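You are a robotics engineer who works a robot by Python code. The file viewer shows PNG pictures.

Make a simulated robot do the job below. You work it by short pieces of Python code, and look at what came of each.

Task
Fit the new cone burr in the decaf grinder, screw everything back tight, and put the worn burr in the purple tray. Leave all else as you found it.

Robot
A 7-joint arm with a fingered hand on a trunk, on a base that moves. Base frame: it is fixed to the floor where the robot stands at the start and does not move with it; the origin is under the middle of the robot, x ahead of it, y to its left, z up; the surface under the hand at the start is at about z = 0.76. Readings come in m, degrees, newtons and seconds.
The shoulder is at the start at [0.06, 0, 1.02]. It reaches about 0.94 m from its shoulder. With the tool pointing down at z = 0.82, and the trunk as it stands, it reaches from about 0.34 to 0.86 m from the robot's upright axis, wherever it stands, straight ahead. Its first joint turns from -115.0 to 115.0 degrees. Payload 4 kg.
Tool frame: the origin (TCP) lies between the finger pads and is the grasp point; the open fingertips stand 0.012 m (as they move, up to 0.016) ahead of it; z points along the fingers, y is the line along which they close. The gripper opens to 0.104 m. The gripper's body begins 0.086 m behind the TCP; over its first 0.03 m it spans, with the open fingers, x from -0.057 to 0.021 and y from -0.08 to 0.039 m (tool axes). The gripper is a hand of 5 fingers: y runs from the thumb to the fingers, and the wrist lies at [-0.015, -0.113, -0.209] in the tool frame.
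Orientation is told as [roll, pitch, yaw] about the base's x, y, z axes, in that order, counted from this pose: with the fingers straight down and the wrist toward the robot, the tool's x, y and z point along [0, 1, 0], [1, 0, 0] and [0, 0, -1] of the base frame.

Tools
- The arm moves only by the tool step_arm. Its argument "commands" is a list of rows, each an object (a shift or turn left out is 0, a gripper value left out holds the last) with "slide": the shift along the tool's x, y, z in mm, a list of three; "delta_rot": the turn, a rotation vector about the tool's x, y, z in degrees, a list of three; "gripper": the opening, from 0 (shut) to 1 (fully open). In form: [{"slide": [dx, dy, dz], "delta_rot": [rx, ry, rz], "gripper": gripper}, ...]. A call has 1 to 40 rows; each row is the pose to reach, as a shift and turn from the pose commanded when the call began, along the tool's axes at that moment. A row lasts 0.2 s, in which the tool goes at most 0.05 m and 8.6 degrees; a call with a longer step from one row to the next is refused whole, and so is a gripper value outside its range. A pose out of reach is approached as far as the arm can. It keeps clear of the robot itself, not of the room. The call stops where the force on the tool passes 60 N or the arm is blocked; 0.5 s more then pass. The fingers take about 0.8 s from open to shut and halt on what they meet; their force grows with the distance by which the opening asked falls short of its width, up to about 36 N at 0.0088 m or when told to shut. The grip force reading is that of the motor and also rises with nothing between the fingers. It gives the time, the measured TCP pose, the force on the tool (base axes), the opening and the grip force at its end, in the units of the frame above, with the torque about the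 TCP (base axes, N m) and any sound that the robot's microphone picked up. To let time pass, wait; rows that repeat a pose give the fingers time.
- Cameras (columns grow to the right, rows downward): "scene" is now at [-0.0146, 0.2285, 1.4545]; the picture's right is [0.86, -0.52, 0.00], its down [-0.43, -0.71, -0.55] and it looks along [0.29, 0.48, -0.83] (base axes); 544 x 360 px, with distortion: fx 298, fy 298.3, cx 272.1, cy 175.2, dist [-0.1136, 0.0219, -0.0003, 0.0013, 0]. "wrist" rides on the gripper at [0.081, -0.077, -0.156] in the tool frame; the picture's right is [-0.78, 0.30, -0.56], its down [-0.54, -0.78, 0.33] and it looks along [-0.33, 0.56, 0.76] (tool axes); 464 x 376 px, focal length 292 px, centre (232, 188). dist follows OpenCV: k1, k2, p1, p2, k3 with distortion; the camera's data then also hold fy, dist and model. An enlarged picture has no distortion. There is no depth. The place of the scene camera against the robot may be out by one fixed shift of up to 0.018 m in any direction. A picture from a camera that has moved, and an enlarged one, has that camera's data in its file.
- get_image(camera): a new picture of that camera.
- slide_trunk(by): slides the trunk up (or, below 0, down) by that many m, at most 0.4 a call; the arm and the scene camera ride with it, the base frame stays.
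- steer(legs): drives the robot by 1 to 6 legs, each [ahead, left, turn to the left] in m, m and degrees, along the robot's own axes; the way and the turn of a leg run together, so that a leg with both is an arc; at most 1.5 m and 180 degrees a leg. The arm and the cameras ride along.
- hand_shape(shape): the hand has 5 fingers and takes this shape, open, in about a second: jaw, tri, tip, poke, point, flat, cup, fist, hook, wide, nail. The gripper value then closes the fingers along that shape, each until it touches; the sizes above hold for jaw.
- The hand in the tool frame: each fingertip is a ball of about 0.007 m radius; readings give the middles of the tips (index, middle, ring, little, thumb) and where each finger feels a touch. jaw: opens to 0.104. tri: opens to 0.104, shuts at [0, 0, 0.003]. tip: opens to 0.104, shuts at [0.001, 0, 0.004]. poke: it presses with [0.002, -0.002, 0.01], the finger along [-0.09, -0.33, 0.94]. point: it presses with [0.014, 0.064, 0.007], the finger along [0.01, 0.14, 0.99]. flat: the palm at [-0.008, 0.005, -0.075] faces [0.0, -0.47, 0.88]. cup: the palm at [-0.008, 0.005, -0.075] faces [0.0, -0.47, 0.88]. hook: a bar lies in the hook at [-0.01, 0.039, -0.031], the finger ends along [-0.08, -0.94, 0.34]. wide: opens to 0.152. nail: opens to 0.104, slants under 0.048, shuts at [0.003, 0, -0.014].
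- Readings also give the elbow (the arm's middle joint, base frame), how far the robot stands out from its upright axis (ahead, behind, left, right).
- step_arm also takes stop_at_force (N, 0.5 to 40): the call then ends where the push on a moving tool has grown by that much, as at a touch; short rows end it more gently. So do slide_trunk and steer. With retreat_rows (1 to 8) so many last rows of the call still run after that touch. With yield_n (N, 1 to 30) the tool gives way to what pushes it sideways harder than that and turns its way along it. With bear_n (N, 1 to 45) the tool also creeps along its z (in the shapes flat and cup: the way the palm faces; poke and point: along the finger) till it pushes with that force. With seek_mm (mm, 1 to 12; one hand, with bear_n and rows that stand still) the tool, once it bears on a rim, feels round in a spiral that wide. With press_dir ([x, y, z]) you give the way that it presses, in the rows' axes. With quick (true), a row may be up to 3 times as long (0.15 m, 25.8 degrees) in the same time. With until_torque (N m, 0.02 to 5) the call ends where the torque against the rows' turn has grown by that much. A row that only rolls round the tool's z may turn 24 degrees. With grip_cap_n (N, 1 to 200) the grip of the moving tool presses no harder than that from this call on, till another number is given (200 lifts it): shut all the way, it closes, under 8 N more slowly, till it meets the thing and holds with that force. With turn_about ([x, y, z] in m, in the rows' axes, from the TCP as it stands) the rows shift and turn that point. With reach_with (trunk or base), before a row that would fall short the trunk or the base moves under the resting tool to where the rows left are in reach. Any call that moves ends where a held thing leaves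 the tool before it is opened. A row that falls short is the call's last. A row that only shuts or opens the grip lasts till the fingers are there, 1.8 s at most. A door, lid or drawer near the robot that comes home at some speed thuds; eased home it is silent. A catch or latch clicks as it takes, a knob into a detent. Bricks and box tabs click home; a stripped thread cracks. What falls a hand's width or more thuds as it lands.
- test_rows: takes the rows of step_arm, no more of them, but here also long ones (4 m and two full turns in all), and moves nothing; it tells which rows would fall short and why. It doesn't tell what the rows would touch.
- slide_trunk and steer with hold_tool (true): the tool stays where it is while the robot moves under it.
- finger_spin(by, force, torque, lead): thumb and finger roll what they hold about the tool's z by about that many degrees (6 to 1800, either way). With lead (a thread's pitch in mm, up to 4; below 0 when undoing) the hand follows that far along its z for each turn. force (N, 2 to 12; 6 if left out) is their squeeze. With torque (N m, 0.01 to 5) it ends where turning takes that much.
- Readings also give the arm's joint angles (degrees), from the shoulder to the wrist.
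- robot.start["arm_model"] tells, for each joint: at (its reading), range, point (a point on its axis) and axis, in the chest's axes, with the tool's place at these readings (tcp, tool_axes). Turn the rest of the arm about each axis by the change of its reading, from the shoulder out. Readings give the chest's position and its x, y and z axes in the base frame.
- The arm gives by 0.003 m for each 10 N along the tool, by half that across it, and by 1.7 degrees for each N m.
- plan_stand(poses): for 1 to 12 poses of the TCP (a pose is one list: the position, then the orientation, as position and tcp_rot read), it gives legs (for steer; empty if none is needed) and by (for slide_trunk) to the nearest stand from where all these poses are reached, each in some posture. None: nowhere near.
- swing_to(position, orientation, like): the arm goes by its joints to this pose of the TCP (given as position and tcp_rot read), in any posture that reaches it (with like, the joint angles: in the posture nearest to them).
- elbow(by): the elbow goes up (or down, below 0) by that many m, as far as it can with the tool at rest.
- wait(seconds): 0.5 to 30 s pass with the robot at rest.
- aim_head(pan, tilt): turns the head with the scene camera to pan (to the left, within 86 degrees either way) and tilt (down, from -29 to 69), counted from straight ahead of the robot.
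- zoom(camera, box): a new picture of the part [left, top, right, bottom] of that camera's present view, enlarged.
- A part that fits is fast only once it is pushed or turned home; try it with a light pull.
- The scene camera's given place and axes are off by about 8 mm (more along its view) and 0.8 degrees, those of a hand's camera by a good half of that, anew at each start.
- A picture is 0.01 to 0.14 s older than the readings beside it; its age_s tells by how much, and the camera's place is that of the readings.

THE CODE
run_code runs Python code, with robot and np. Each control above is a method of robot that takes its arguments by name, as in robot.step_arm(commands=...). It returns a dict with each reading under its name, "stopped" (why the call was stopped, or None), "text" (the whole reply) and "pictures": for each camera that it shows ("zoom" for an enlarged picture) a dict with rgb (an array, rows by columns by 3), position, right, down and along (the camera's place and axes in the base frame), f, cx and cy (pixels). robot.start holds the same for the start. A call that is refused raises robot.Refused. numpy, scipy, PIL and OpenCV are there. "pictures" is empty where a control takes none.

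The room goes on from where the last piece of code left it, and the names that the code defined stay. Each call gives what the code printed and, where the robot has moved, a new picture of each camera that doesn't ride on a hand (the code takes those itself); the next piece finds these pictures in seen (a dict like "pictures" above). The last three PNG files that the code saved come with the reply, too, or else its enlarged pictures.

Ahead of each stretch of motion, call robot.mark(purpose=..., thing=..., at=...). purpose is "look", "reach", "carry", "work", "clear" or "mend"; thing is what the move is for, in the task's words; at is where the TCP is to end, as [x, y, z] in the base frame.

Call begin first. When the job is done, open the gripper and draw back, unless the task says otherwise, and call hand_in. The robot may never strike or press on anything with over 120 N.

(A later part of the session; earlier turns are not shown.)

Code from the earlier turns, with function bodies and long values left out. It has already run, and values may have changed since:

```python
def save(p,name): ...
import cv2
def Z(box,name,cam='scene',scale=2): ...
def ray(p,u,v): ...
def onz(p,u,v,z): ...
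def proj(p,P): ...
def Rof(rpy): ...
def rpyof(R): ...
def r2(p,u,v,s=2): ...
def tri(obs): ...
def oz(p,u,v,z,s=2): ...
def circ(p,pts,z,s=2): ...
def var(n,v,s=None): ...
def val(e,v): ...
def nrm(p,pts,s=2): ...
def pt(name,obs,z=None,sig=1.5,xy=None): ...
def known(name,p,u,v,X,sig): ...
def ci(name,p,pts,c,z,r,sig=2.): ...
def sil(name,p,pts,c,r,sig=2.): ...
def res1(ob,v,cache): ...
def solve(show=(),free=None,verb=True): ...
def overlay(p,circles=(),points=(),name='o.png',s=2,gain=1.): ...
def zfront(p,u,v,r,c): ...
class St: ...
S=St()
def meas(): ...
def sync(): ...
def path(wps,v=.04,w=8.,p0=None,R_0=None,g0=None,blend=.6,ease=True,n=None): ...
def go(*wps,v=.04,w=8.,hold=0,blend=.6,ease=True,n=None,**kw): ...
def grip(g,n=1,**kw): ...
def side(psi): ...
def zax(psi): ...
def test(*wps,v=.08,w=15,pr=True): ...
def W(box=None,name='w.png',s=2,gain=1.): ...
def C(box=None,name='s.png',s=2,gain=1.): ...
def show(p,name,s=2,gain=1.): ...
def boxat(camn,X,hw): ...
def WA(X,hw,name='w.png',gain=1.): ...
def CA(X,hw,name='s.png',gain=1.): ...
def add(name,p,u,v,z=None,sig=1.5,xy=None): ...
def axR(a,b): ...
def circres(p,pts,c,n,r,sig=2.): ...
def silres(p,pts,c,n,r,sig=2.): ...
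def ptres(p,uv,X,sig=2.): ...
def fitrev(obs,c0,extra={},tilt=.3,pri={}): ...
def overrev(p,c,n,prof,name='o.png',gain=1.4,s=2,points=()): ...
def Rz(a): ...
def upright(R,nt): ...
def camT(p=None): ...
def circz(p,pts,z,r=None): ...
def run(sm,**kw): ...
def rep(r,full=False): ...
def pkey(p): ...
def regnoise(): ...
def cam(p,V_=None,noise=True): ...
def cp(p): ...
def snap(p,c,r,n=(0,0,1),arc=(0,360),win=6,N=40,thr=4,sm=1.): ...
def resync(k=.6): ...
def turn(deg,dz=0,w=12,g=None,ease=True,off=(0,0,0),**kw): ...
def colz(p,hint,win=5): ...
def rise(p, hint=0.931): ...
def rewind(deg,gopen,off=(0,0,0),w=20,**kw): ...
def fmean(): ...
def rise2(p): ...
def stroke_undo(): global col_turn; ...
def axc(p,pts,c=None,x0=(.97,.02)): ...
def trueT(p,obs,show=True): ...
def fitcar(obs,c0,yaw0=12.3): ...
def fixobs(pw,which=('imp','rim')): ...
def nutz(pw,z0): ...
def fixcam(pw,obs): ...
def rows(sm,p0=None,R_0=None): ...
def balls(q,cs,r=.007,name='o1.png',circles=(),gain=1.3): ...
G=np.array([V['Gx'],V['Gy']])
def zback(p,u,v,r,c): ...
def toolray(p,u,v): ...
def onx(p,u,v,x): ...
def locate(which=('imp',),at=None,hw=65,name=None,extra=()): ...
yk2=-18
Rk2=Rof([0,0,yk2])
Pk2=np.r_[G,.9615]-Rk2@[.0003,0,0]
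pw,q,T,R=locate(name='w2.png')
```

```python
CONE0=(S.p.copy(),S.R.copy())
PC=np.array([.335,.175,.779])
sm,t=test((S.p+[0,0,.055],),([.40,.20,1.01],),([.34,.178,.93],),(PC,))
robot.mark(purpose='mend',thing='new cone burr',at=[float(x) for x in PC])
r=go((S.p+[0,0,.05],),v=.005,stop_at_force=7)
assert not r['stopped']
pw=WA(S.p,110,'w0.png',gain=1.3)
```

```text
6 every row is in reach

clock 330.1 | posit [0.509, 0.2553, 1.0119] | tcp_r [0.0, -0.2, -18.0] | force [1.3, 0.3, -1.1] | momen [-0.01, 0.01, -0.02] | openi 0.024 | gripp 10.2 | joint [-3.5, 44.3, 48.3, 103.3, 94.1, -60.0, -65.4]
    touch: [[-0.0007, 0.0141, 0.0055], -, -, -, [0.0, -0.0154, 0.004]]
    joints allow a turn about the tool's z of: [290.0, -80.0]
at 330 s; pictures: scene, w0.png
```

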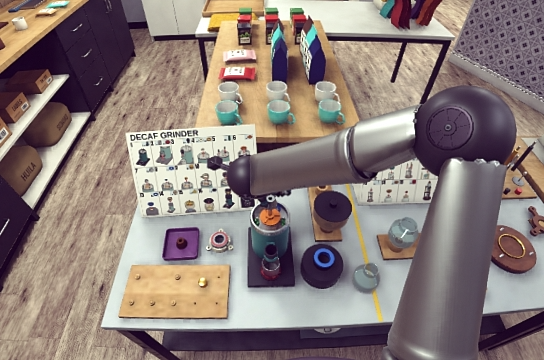

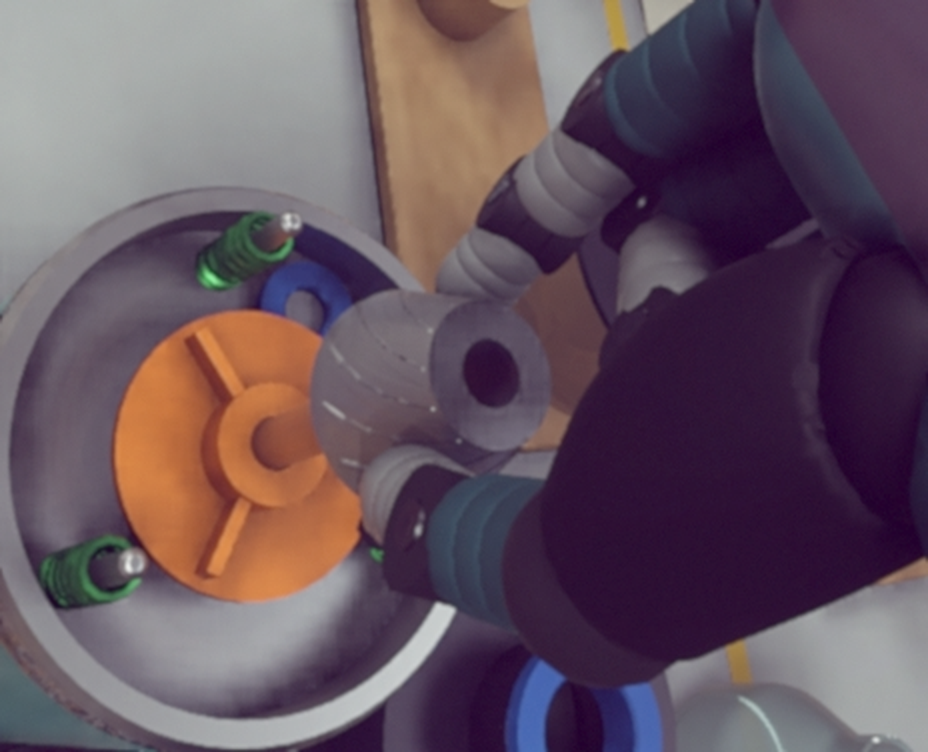

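```python
pwc=pw
r=go((S.p+[-.02,-.01,.012],),([.39,.195,1.02],),([.338,.177,.95],),(PC+[0,0,.008],),v=.04)
assert not r['stopped'] and 'out of reach' not in r['text']
r=go((PC+[0,0,-.005],),v=.002,ease=False,stop_at_force=2.5)
pw=WA(S.p,110,'w0.png',gain=1.3); print(S.p)
pz=CA(S.p,50,'c1.png')
```

```text
clock 333.0 | posit [0.3336, 0.1756, 0.788] | tcp_r [0.0, -0.3, -18.0] | force [0.5, 0.2, -2.2] | momen [-0.01, 0.0, 0.0] | openi 0.0217 | gripp 9.7 | joint [-16.1, 72.9, 30.6, 126.3, 53.5, -69.8, -8.5]
    touch: [[-0.0012, 0.0142, 0.0051], -, -, -, [0.0, -0.0159, 0.0049]]
    joints allow a turn about the tool's z of: [290.0, -110.0]
clock 335.0 | posit [0.335, 0.1746, 0.777] | tcp_r [-0.1, -0.2, -18.0] | force [0.0, -0.2, -0.5] | momen [0.02, -0.04, -0.01] | openi 0.0217 | gripp 9.7 | joint [-16.4, 74.4, 29.8, 125.2, 52.5, -69.7, -8.0]
    touch: [[-0.0007, 0.0143, 0.0054], -, -, -, [-0.0001, -0.0146, 0.0046]]
    joints allow a turn about the tool's z of: [290.0, -110.0]
    stopped in row 7: the force on the tool changed by as much as was asked; the commanded pose now lies on the row's line, as far along as the tool got
[0.335 0.175 0.777]
at 335 s; pictures: scene, w0.png, c1.png
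```

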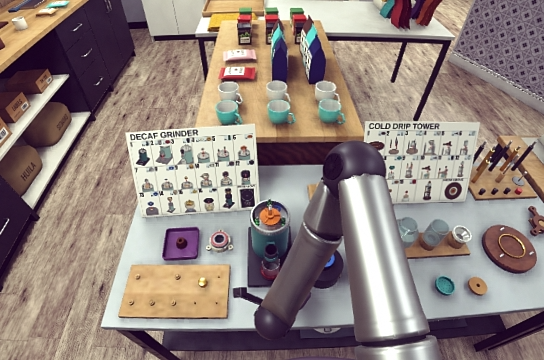

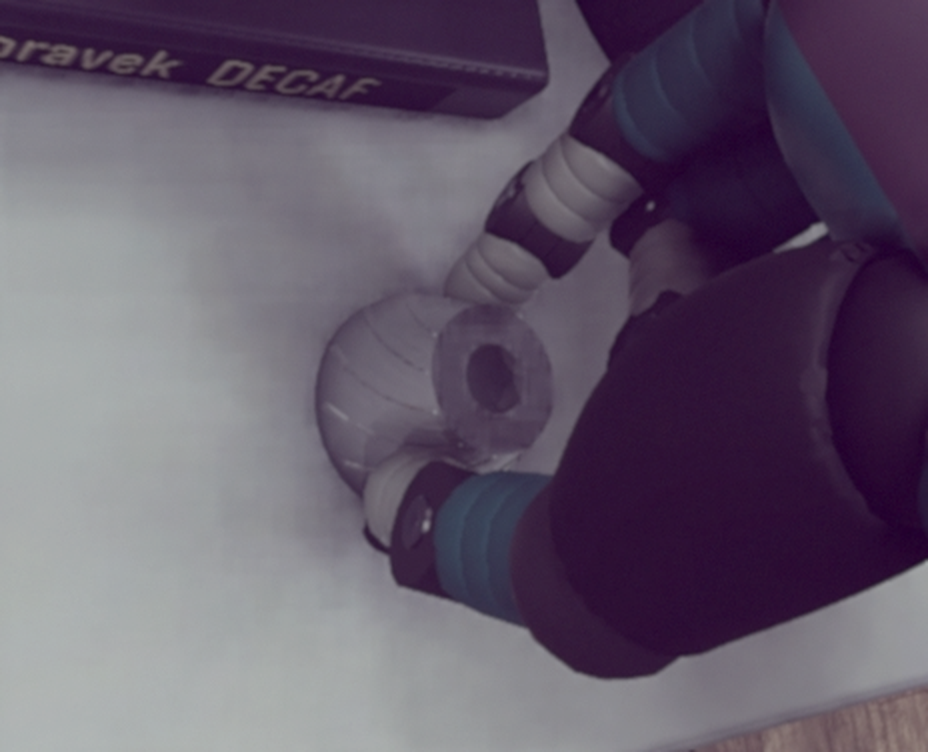

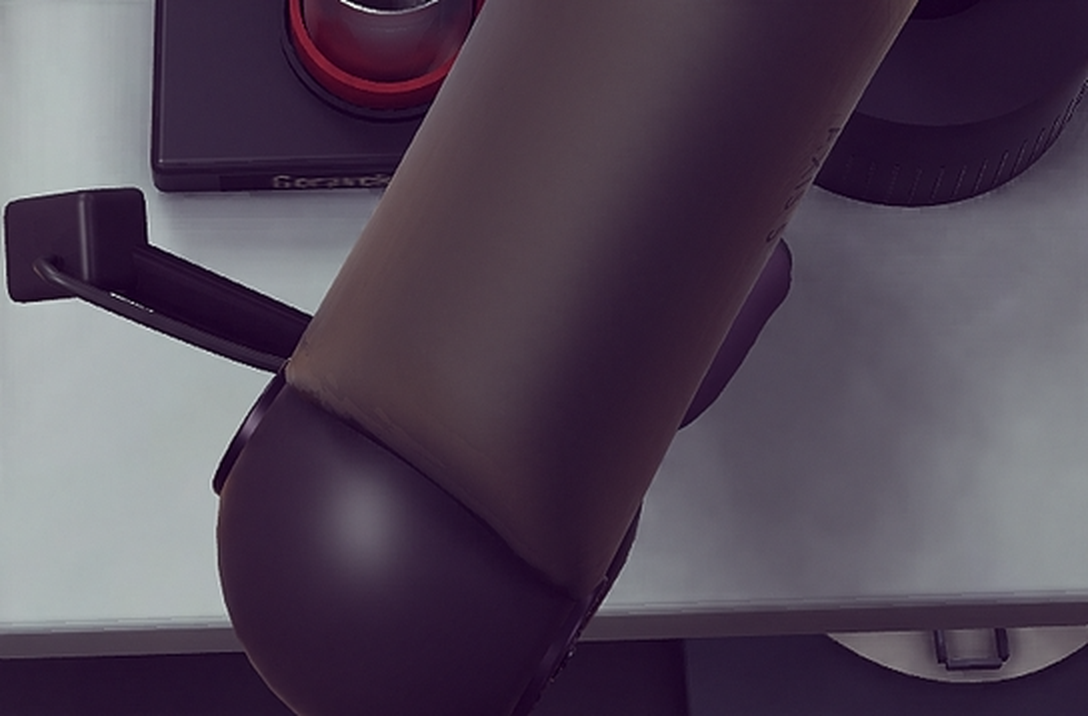

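```python
CONE1=(S.p.copy(),S.R.copy()); pw_cone1=pw
pz0=CA(np.r_[G,.94],30,'c1.png',gain=1.2)
robot.mark(purpose='mend',thing='impeller (to free the dropped washer)',at=[float(G[0]),float(G[1]),.949])
grip(.36)
Ri=Rof([0,0,-48])
r=go((S.p+[0,0,.04],None,.36),([.345,.185,.96],Rof([0,0,-28]),.33),([.42,.22,1.025],Rof([0,0,-42]),.3),(np.r_[G,1.02],Ri,.29),(np.r_[G,.972],Ri,.29),v=.04,blend=.45)
assert not r['stopped'] and 'out of reach' not in r['text']
print(r['fingertips'])
pw,q,T,R=locate(('imp',),np.r_[G,.955],80,'w0.png')
pz=CA(np.r_[G,.95],40,'c2.png',gain=1.2)
```

```text
clock 336.4 | posit [0.335, 0.1745, 0.777] | tcp_r [-0.1, -0.2, -18.0] | force [0.0, 1.2, -0.6] | momen [0.02, 0.03, 0.01] | openi 0.0373 | gripp 0.1 | joint [-16.4, 74.4, 29.8, 125.3, 52.5, -69.8, -8.0]
    mean force: [-0.02, 0.17, 0.02]
    joints allow a turn about the tool's z of: [290.0, -110.0]
clock 340.1 | posit [0.5091, 0.2537, 0.9718] | tcp_r [0.1, -0.1, -47.7] | force [0.6, 0.0, 0.8] | momen [-0.02, -0.04, -0.02] | openi 0.0304 | gripp 0.0 | joint [-11.7, 54.2, 44.9, 92.1, 102.3, -76.8, -44.9]
    joints allow a turn about the tool's z of: [260.0, -90.0]
[[-0.0005, 0.0226, 0.0045], [-0.0083, -0.0039, -0.0475], [-0.0254, -0.0062, -0.0545], [-0.0367, -0.008, -0.0624], [0.0008, -0.023, 0.0034]]
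true TCP [0.5093 0.2547 0.9724] corr [-0.75   -0.1918 -0.1786] rms 0.25
at 340 s; pictures: scene, c1.png, w0.png, c2.png
```

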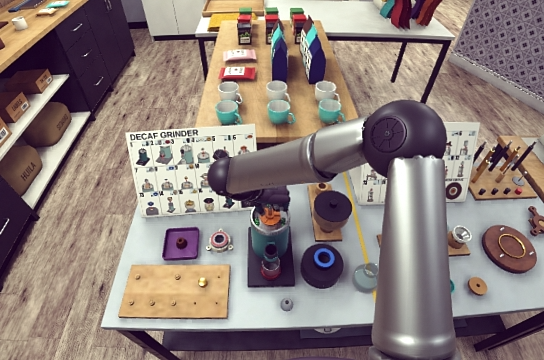

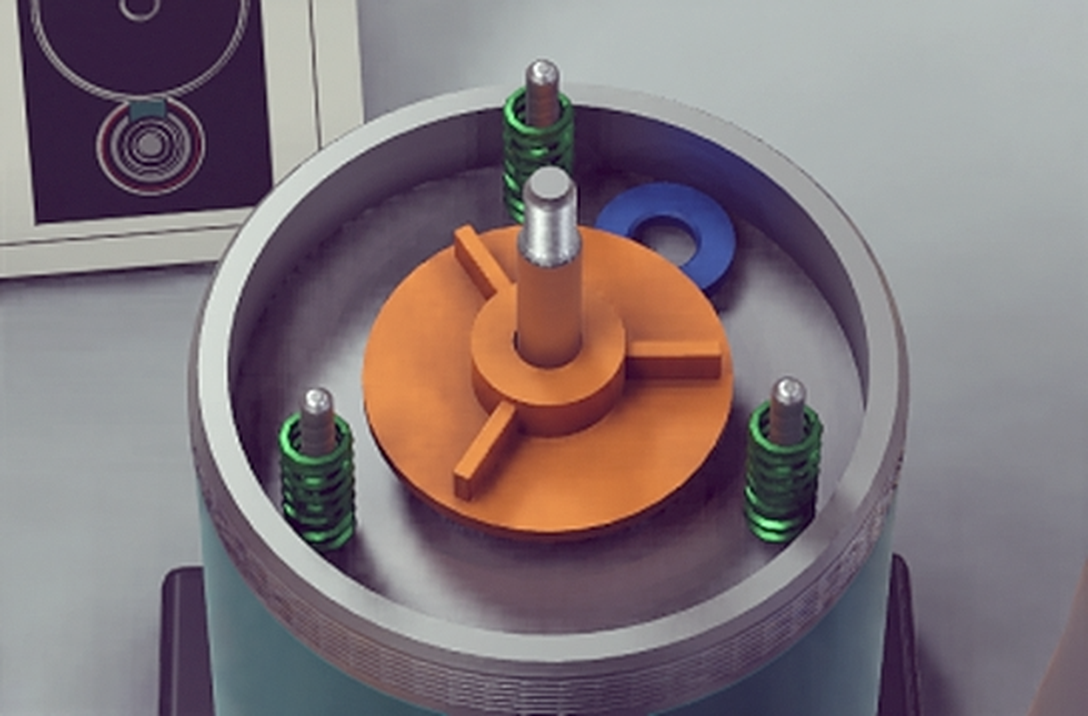

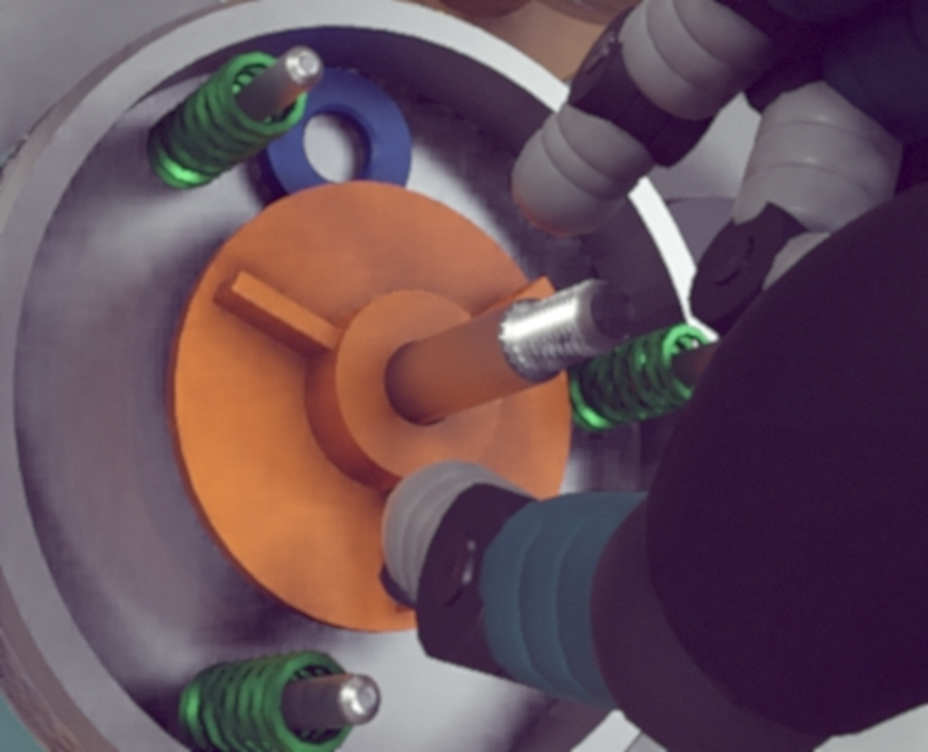

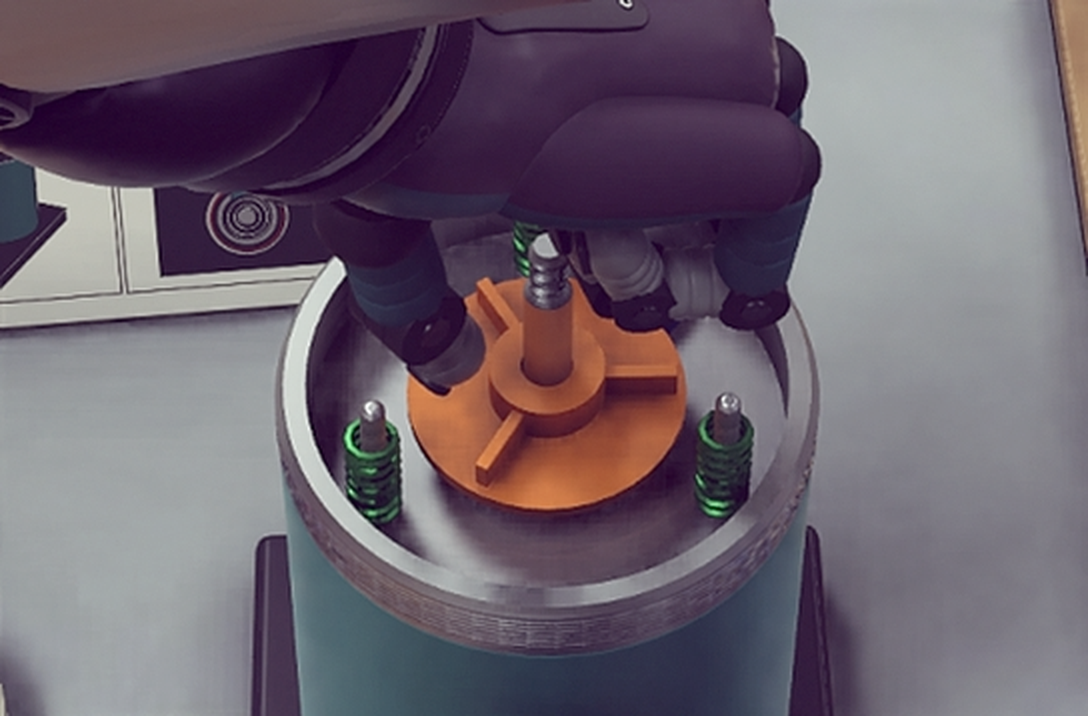

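```python
r=go((np.r_[S.p[:2]+[0.0001,-.0004],.949],),v=.004,stop_at_force=2.5)
pw,q,T,R=locate(('imp',),np.r_[G,.945],80,'w0.png')
pz=CA(np.r_[G,.95],35,'c2.png',gain=1.3)
```

```text
clock 342.1 | posit [0.5081, 0.2539, 0.9502] | tcp_r [0.1, -0.1, -47.7] | force [-0.9, -0.2, 0.5] | momen [-0.01, -0.03, 0.01] | openi 0.0304 | gripp 0.0 | joint [-12.4, 56.6, 43.5, 92.1, 100.5, -75.4, -43.0]
    touch: [-, [-0.0024, -0.0012, -0.0362], -, -, -]
    joints allow a turn about the tool's z of: [270.0, -90.0]
true TCP [0.5092 0.2535 0.95  ] corr [-0.0658 -0.0833 -0.0533] rms 0.09
at 342 s; pictures: scene, w0.png, c2.png
```

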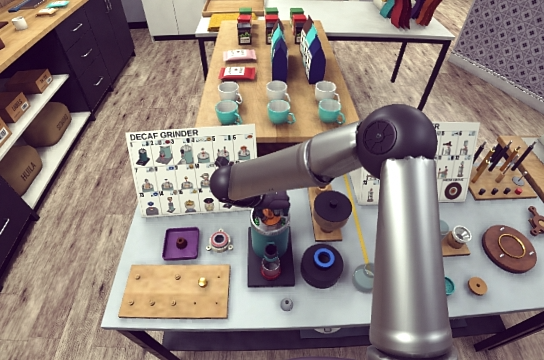

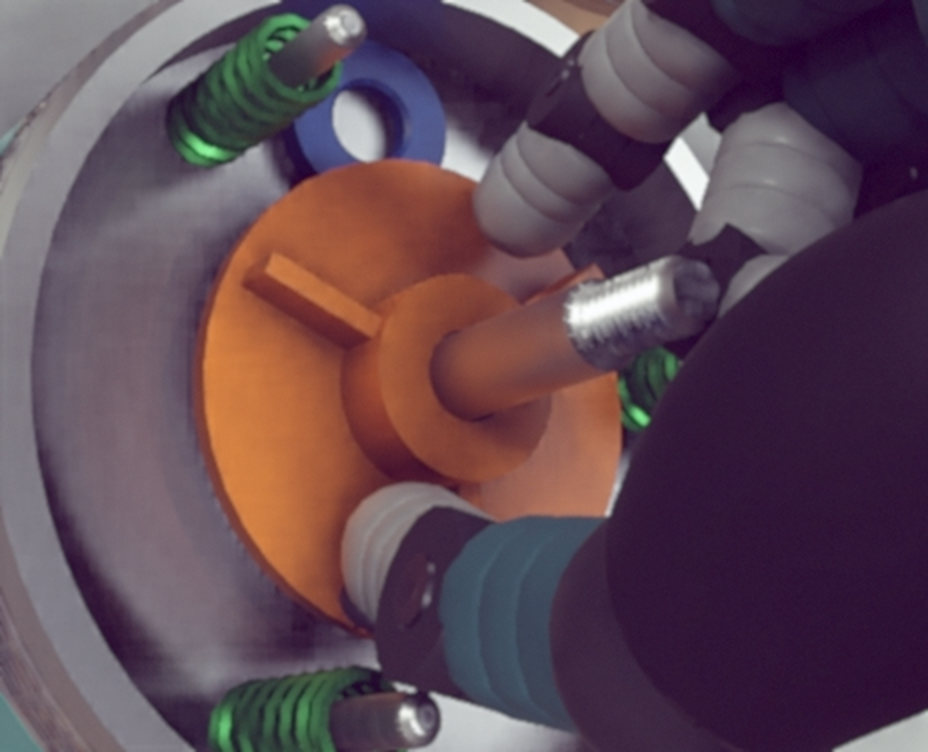

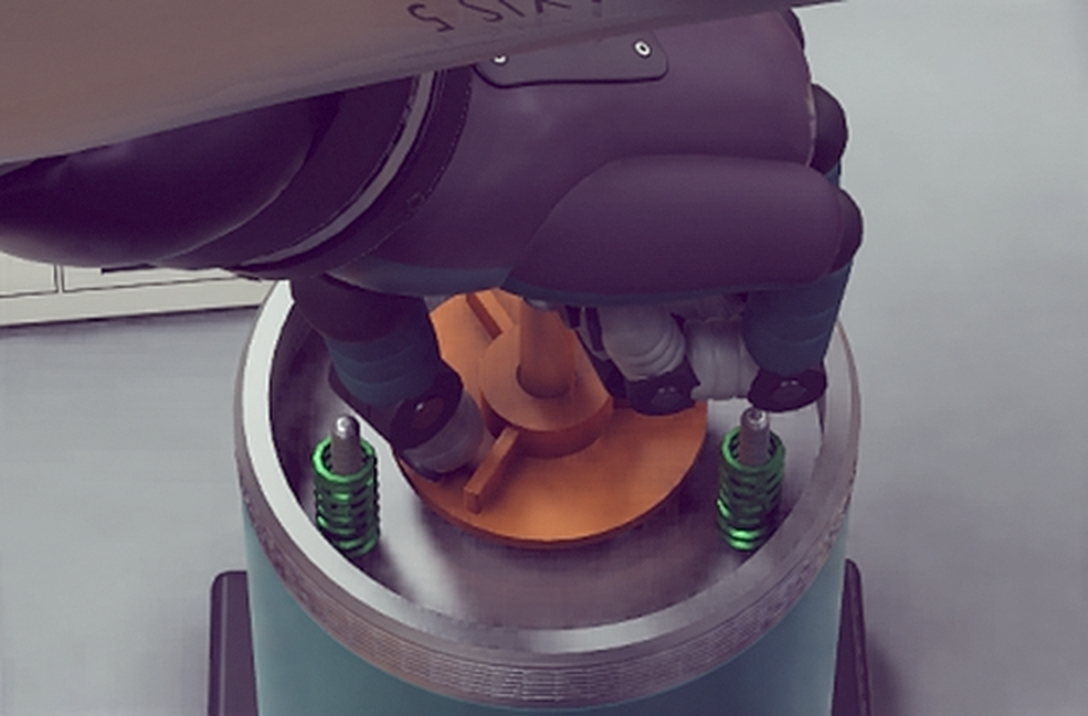

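```python
r=run([(S.p+[0,0,-.0005],S.R,.27),(S.p+[0,0,-.0005],S.R,0),(S.p+[0,0,-.0005],S.R,0),(S.p+[0,0,-.0005],S.R,0)],grip_cap_n=6)
print(r['fingertips'])
pw,q,T,R=locate(('imp',),np.r_[G,.945],80,'w0.png')
```

```text
clock 343.7 | posit [0.5107, 0.2551, 0.9492] | tcp_r [0.2, -0.1, -47.7] | force [-0.6, -0.7, 2.1] | momen [0.02, 0.0, 0.01] | openi 0.0207 | gripp 5.4 | joint [-12.5, 56.7, 43.5, 92.0, 100.5, -75.4, -42.9]
    mean force: [-1.47, -1.88, 0.85]
    touch: [[0.0011, 0.0109, 0.0042], [-0.0043, 0.0011, -0.0355], -, -, [-0.0008, -0.0118, 0.0039]]
    joints allow a turn about the tool's z of: [270.0, -90.0]
[[0.0003, 0.0158, 0.0044], [-0.0085, -0.0026, -0.0565], [-0.0248, -0.005, -0.0638], [-0.0369, -0.0047, -0.0704], [0.0003, -0.0164, 0.0023]]
true TCP [0.5087 0.2539 0.9485] corr [ 0.1947  0.0252 -0.1527] rms 0.25
at 344 s; pictures: scene, w0.png
```

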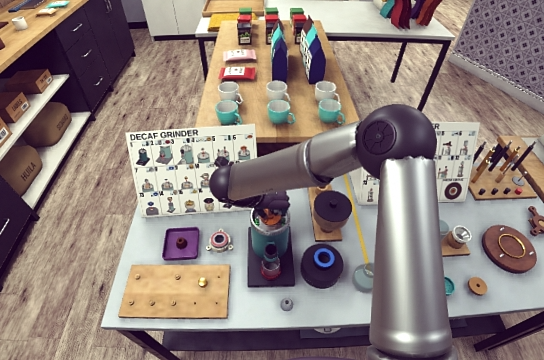

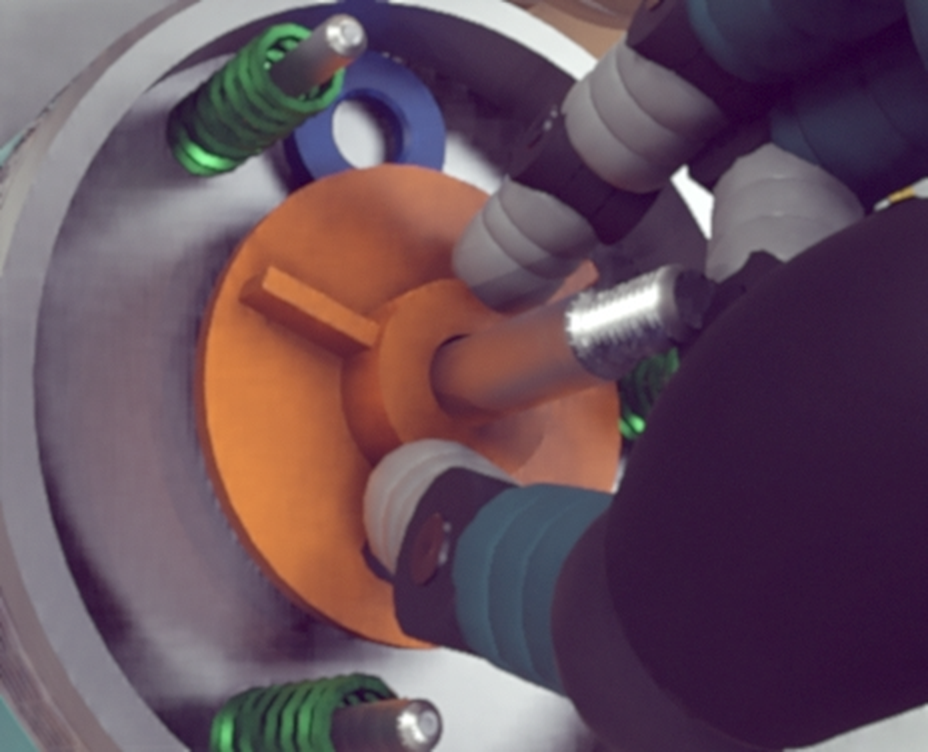

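```python
IMP0=(S.p.copy(),S.R.copy()); pw_imp0=pw
r=go((S.p+[0,0,.012],),v=.003,ease=False,stop_at_force=7)
print(r['fingertips'])
pw=WA(S.p+[0,0,-.004],80,'w0.png',gain=1.3)
pz=CA(np.r_[G,.95],35,'c2.png',gain=1.3)
```

```text
clock 345.1 | posit [0.5083, 0.2543, 0.9608] | tcp_r [0.0, -0.2, -48.2] | force [0.4, 0.2, -0.1] | momen [0.02, -0.01, -0.01] | openi 0.0217 | gripp 3.0 | joint [-12.2, 55.5, 44.2, 91.9, 101.7, -76.4, -43.7]
    touch: [[0.0005, 0.0105, 0.0049], -, -, -, [-0.001, -0.0108, 0.0053]]
    joints allow a turn about the tool's z of: [270.0, -90.0]
[[0.0003, 0.0177, 0.0044], [-0.0095, -0.004, -0.0533], [-0.0253, -0.0059, -0.0621], [-0.0357, -0.0072, -0.0674], [0.0003, -0.0164, 0.0023]]
at 345 s; pictures: scene, w0.png, c2.png
```

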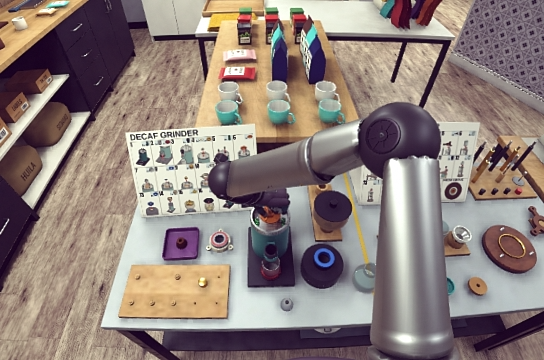

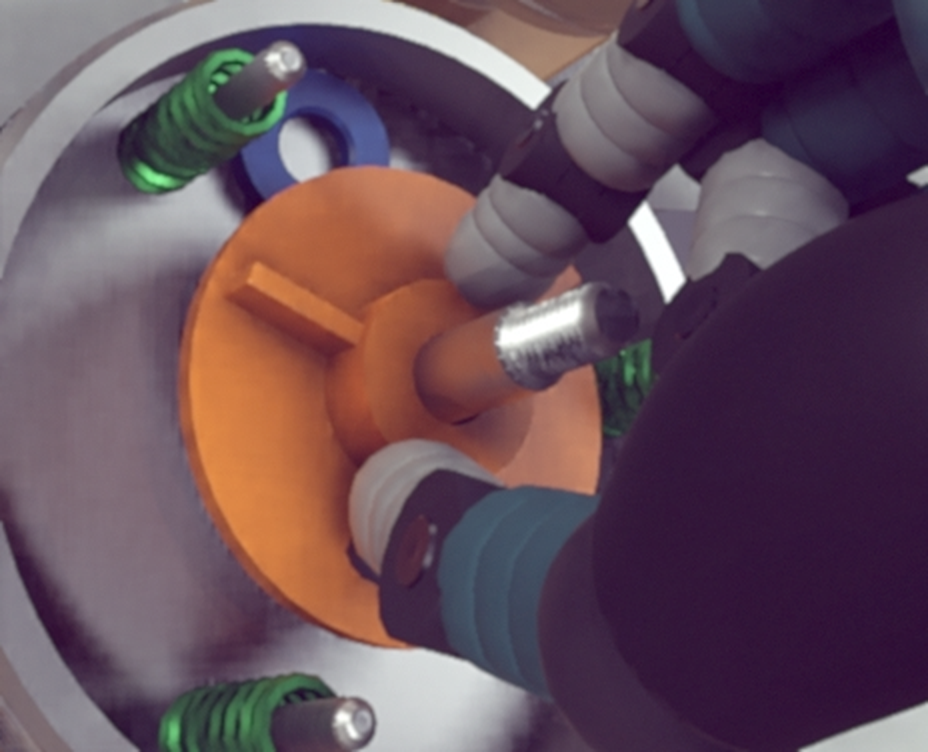

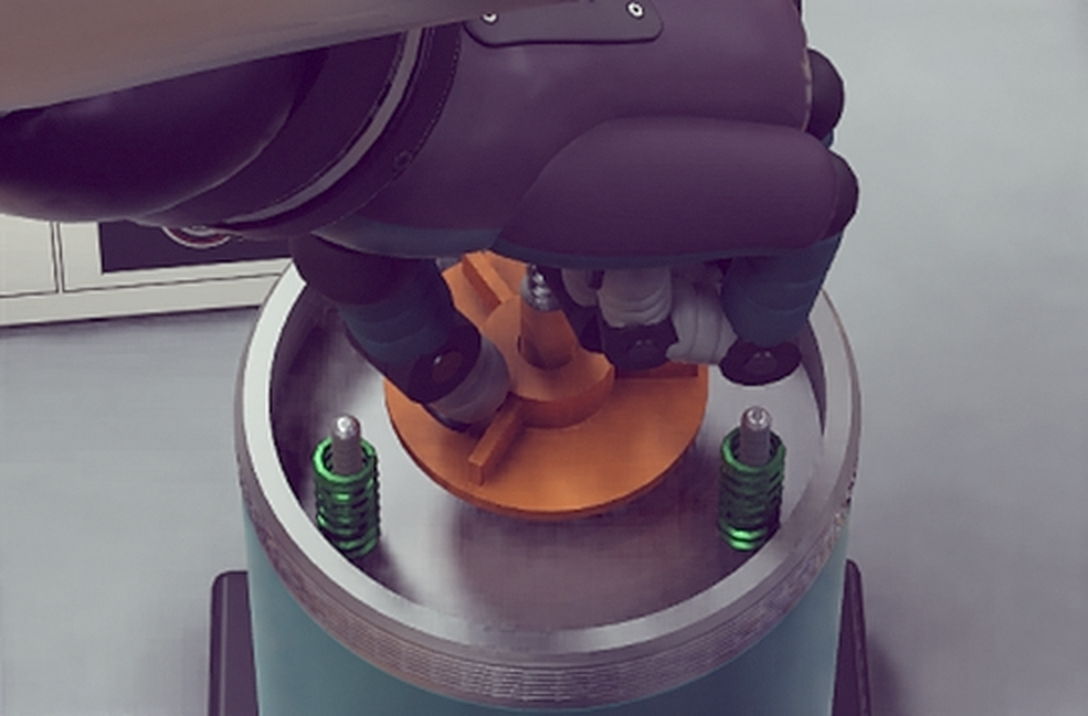

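```python
box=boxat('w',S.p+[0,0,-.004],60); pa=W(box,'w0.png',gain=1.3)
r=go((S.p+[0,0,.03],),v=.005,stop_at_force=7)
print(r['fingertips'])
pb=W(box,'w1.png',gain=1.3)
```

```text
clock 347.1 | posit [0.5095, 0.2541, 0.9908] | tcp_r [0.0, -0.2, -48.2] | force [-0.2, 0.1, -1.3] | momen [0.0, -0.01, 0.03] | openi 0.0218 | gripp 2.8 | joint [-11.1, 52.2, 46.0, 91.8, 104.1, -78.1, -46.5]
    touch: [[0.001, 0.0113, 0.006], -, -, -, [-0.0007, -0.011, 0.006]]
    joints allow a turn about the tool's z of: [260.0, -90.0]
[[-0.0003, 0.0166, 0.0045], [-0.0095, -0.004, -0.0533], [-0.0253, -0.0059, -0.0621], [-0.0357, -0.0072, -0.0674], [0.0003, -0.0164, 0.0023]]
at 347 s; pictures: scene, w0.png, w1.png
```

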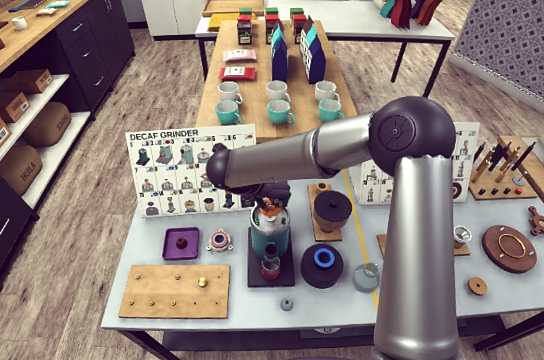

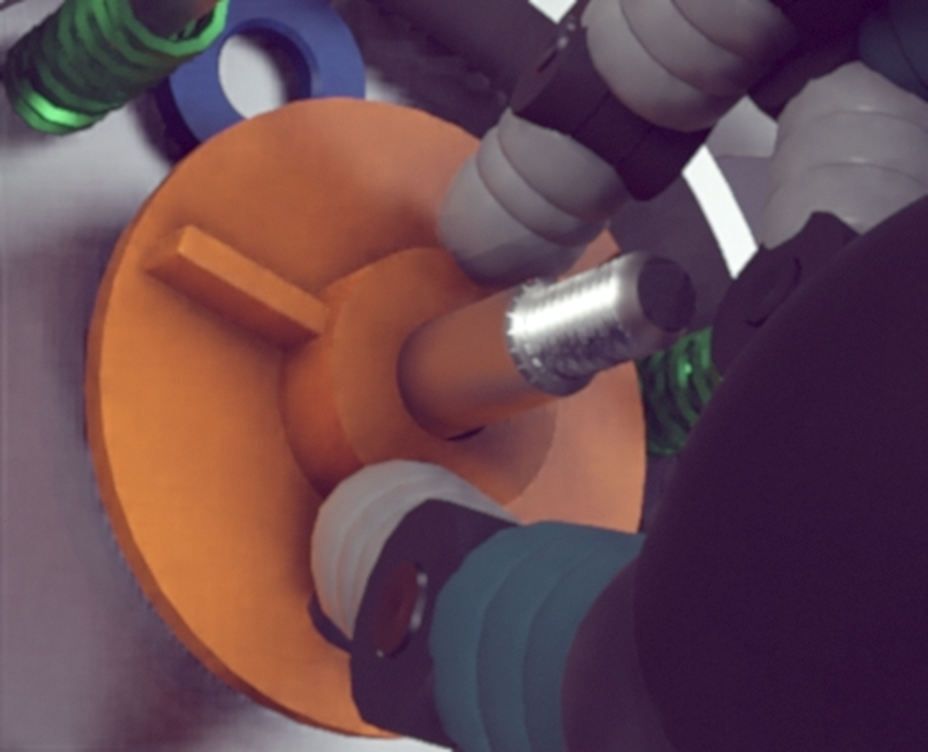

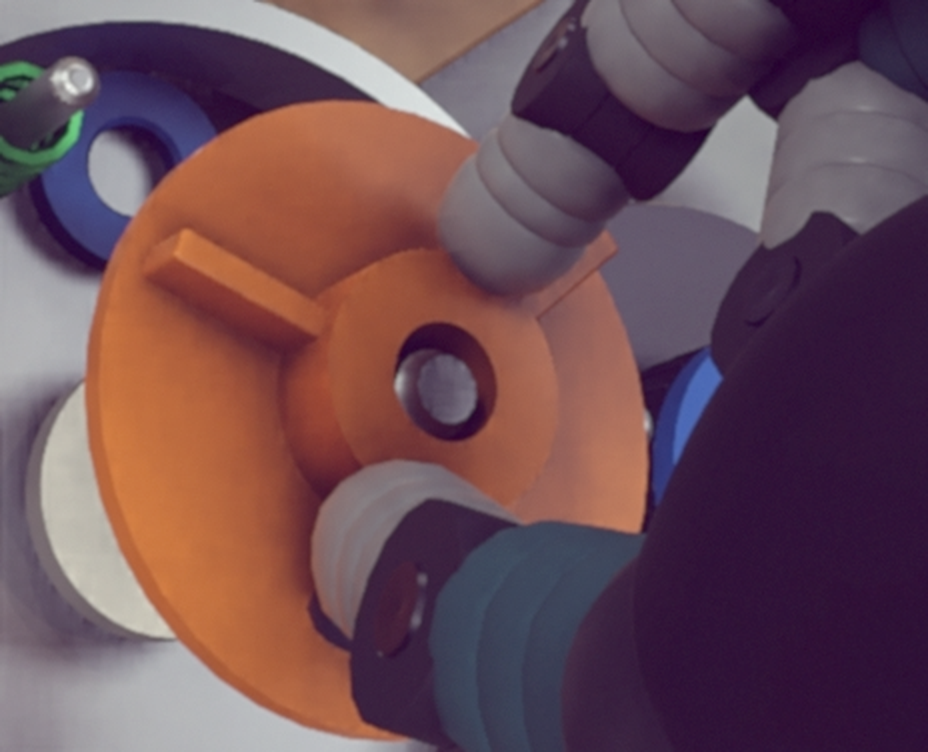

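```python
pw_imp1=pb; boxI=box
PI=np.array([.322,.255,.779])
sm,t=test((S.p+[0,0,.025],),([.40,.255,1.02],),([.325,.255,.94],),(PI,))
assert 'every row' in t
robot.mark(purpose='mend',thing='impeller (to free the dropped washer)',at=[float(x) for x in PI])
r=go((S.p+[0,0,.022],),v=.006,stop_at_force=6)
assert not r['stopped']
r=go((S.p+[-.03,0,.008],),([.38,.255,1.01],),([.326,.255,.94],),(PI+[0,0,.012],),v=.03)
assert not r['stopped'] and 'out of reach' not in r['text']
pa=W(box,'w0.png',gain=1.3)
r=go((PI+[0,0,-.005],),v=.002,ease=False,stop_at_force=2.5)
pb=W(box,'w1.png',gain=1.3); print(S.p, r['fingertips'])
pz=CA(np.r_[G,.94],30,'c1.png',gain=1.2)
```

```text
6 every row is in reach

clock 348.6 | posit [0.5097, 0.2534, 1.0132] | tcp_r [0.0, -0.2, -48.2] | force [0.9, -0.4, -0.2] | momen [0.03, -0.02, -0.02] | openi 0.0208 | gripp 3.1 | joint [-10.4, 49.9, 47.1, 91.6, 105.7, -79.4, -48.5]
    touch: [[0.0015, 0.0111, 0.0051], -, -, -, [-0.0013, -0.0124, 0.0055]]
    joints allow a turn about the tool's z of: [260.0, -110.0]
clock 350.9 | posit [0.3319, 0.2524, 0.9428] | tcp_r [0.1, -0.2, -48.2] | force [-0.2, 0.0, 0.6] | momen [0.07, 0.0, -0.02] | openi 0.0109 | gripp 0.1 | joint [-21.4, 50.6, 48.5, 115.0, 106.6, -77.8, -17.1]
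    joints allow a turn about the tool's z of: [250.0, -330.0]
    heard: thud
    stopped in row 10: the held thing left the tool; the commanded pose is now the measured one
Traceback (most recent call last):
  File "code106", line 9, in <module>
    assert not r['stopped'] and 'out of reach' not in r['text']
           ^^^^^^^^^^^^^^^^^^^^^^^^^^^^^^^^^^^^^^^^^^^^^^^^^^^^
AssertionError
at 351 s; pictures: scene
```

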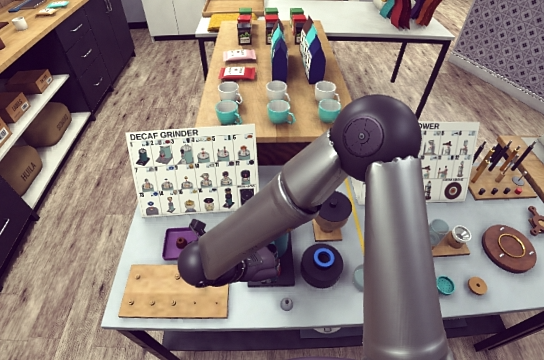

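```python
pc=C(None,'c0.png')
pw=W(None,'w0.png',gain=1.2)
pz=CA(np.array([.36,.25,.77]),90,'c1.png')
```

```text
at 353 s; pictures: c0.png, w0.png, c1.png
```

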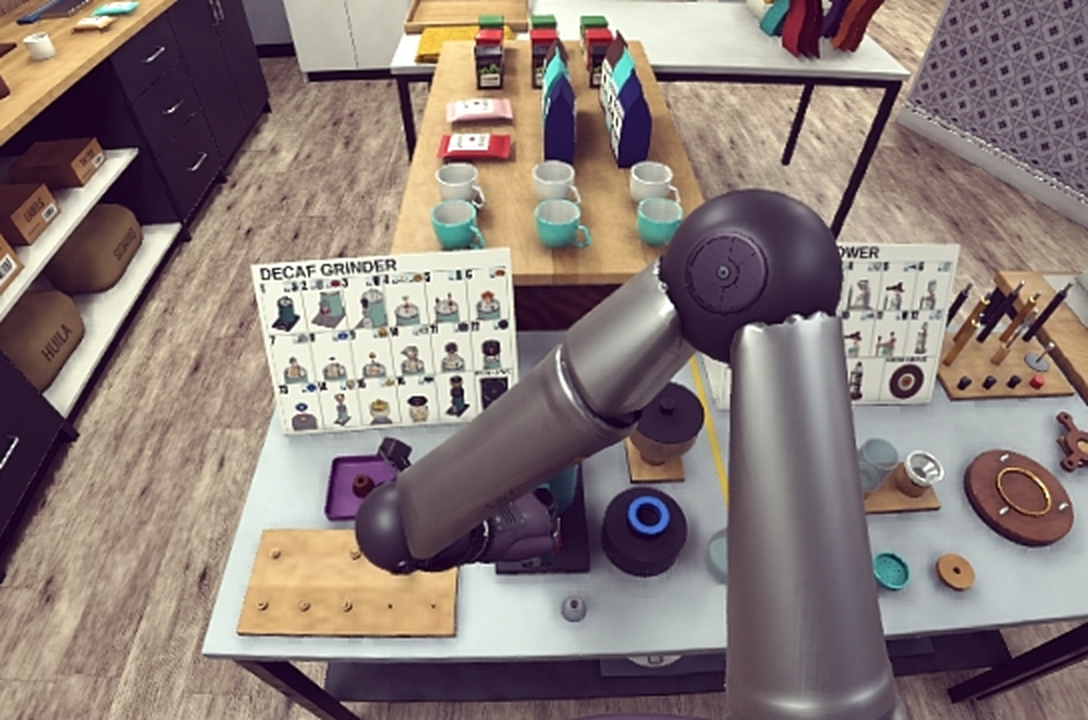

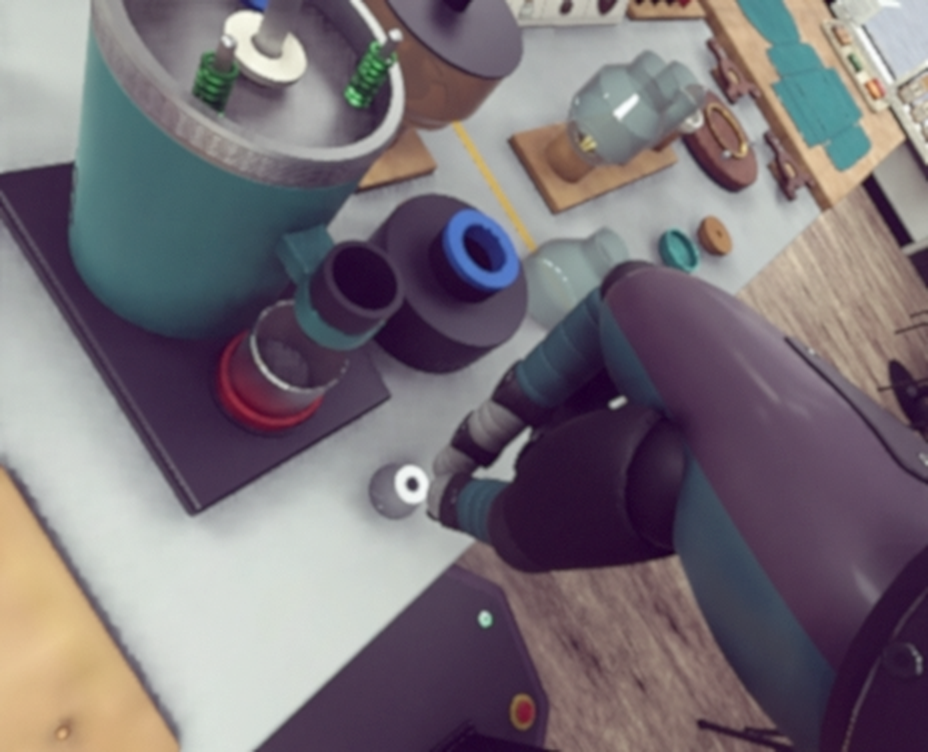

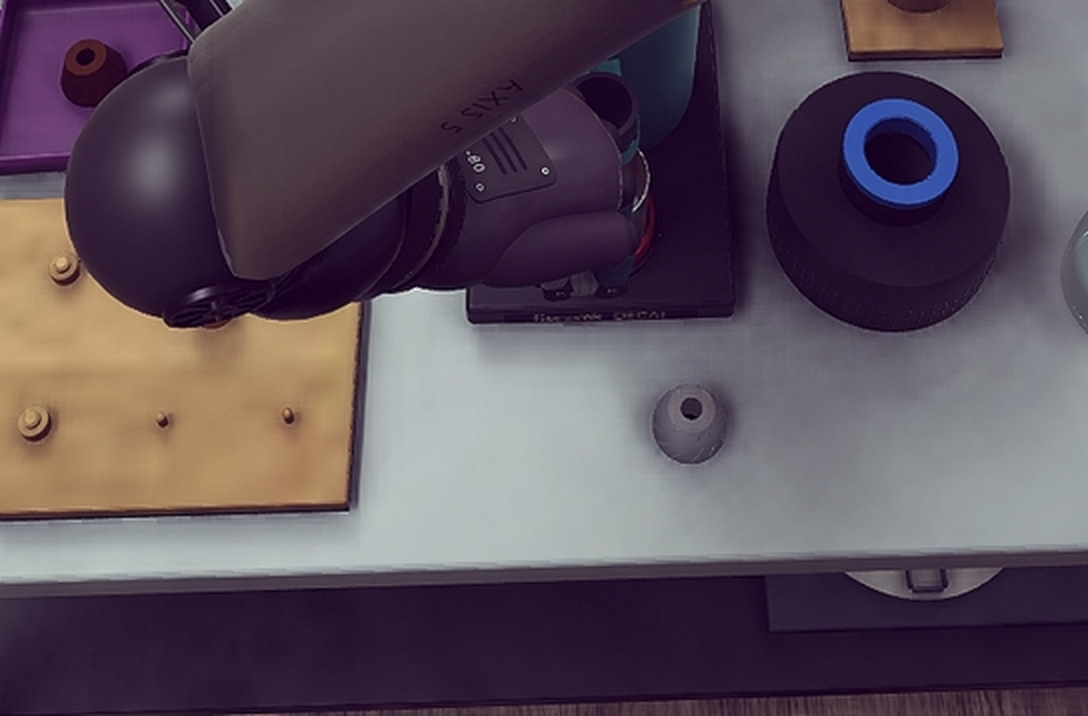

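```python
robot.mark(purpose='mend',thing='dropped impeller',at=[float(x) for x in S.p])
r=rep(robot.aim_head(pan=20,tilt=69))
pc=C(None,'c0.png',gain=1.3)
pw=W([150,230,464,376],'w0.png',gain=1.5)
print(pc['position'],pc['along'])
```

```text
clock 353.9 | posit [0.3327, 0.2556, 0.9428] | tcp_r [0.0, -0.2, -48.2] | force [0.7, 0.4, 0.9] | momen [-0.01, 0.02, -0.02] | openi 0.0 | gripp 6.1 | joint [-21.3, 50.6, 48.5, 114.8, 106.6, -77.8, -17.3]
[0.0041 0.1781 1.6036] [ 0.3393  0.1224 -0.9327]
at 354 s; pictures: scene, c0.png, w0.png
```

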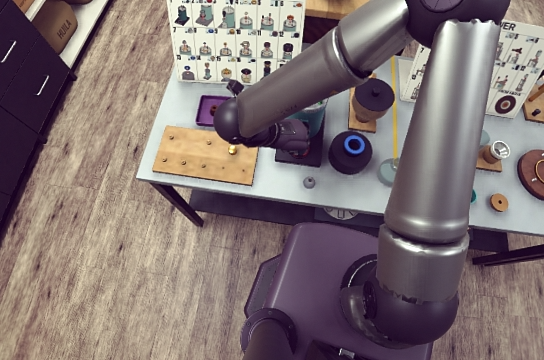

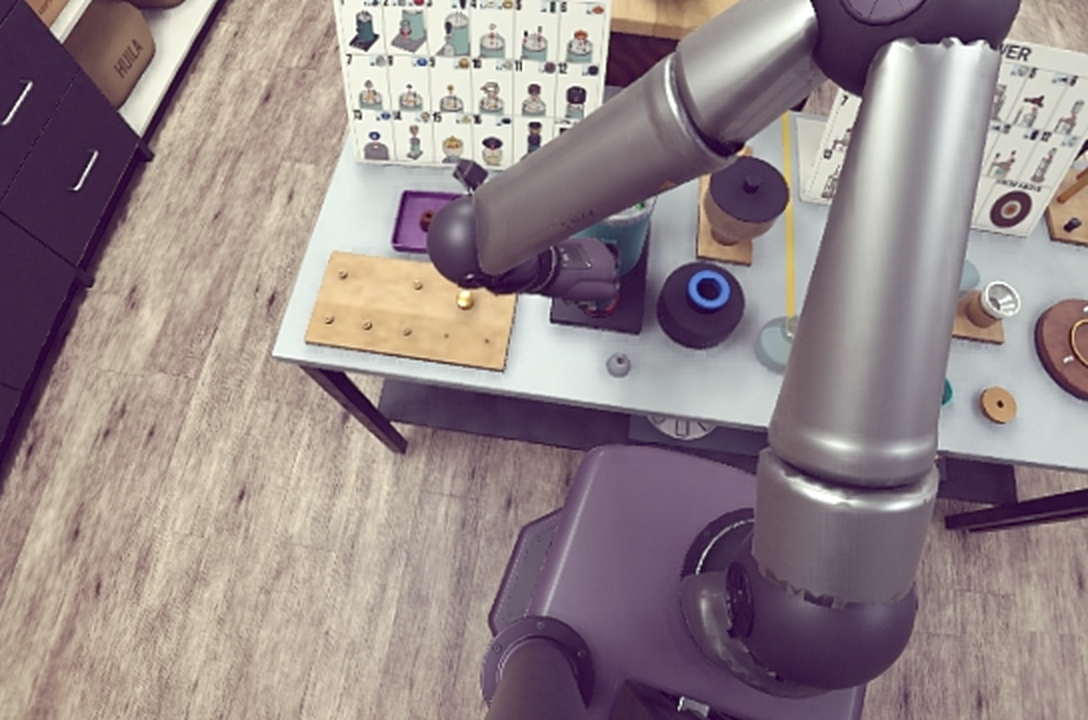

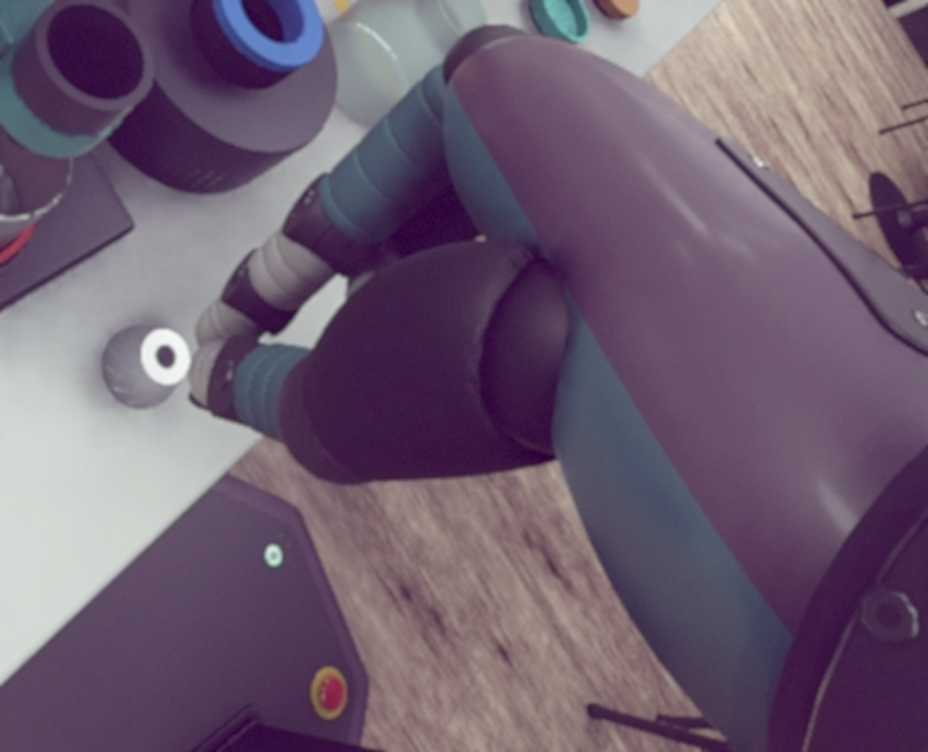

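```python
def orange(p):
    a=np.asarray(p['rgb']); h=cv2.cvtColor(a,cv2.COLOR_RGB2HSV)
    m=((h[...,0]>=4)&(h[...,0]<=16)&(h[...,1]>150)&(h[...,2]>60)).astype(np.uint8)
    n,l,st,ce=cv2.connectedComponentsWithStats(m)
    return [(tuple(ce[i].round(1)),int(st[i,4])) for i in range(1,n) if st[i,4]>=3]
print(orange(pc)); pw=W(None,None); print(orange(pw))
p1=C([120,150,330,290],'c0.png',gain=1.6); print(orange(p1))
p2=C([300,150,544,320],'c1.png',gain=1.6); print(orange(p2))
p3=W([40,0,280,200],'w0.png',gain=1.5); print(orange(p3))
```

```text
[((np.float64(298.8), np.float64(4.5)), 4), ((np.float64(290.0), np.float64(16.6)), 8), ((np.float64(541.0), np.float64(86.9)), 10), ((np.float64(534.9), np.float64(95.8)), 47), ((np.float64(172.0), np.float64(137.7)), 3), ((np.float64(209.0), np.float64(143.7)), 3), ((np.float64(234.1), np.float64(152.4)), 15), ((np.float64(164.6), np.float64(160.6)), 5), ((np.float64(541.5), np.float64(161.2)), 4), ((np.float64(183.8), np.float64(163.3)), 6)]
[((np.float64(258.3), np.float64(353.0)), 3), ((np.float64(260.5), np.float64(360.8)), 4)]
[((np.float64(288.0), np.float64(1.5)), 4), ((np.float64(298.5), np.float64(8.0)), 63), ((np.float64(125.2), np.float64(24.8)), 4), ((np.float64(172.6), np.float64(35.0)), 5)]
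[((np.float64(508.0), np.float64(21.3)), 3), ((np.float64(507.8), np.float64(26.8)), 16), ((np.float64(530.8), np.float64(25.1)), 30), ((np.float64(533.0), np.float64(22.3)), 3), ((np.float64(541.0), np.float64(26.4)), 5), ((np.float64(502.0), np.float64(38.5)), 8), ((np.float64(504.1), np.float64(47.5)), 8), ((np.float64(508.8), np.float64(55.0)), 5), ((np.float64(511.5), np.float64(61.5)), 4), ((np.float64(521.0), np.float64(65.3)), 3), ((np.float64(539.0), np.float64(71.0)), 9)]
[]
at 354 s; pictures: c0.png, c1.png, w0.png
```

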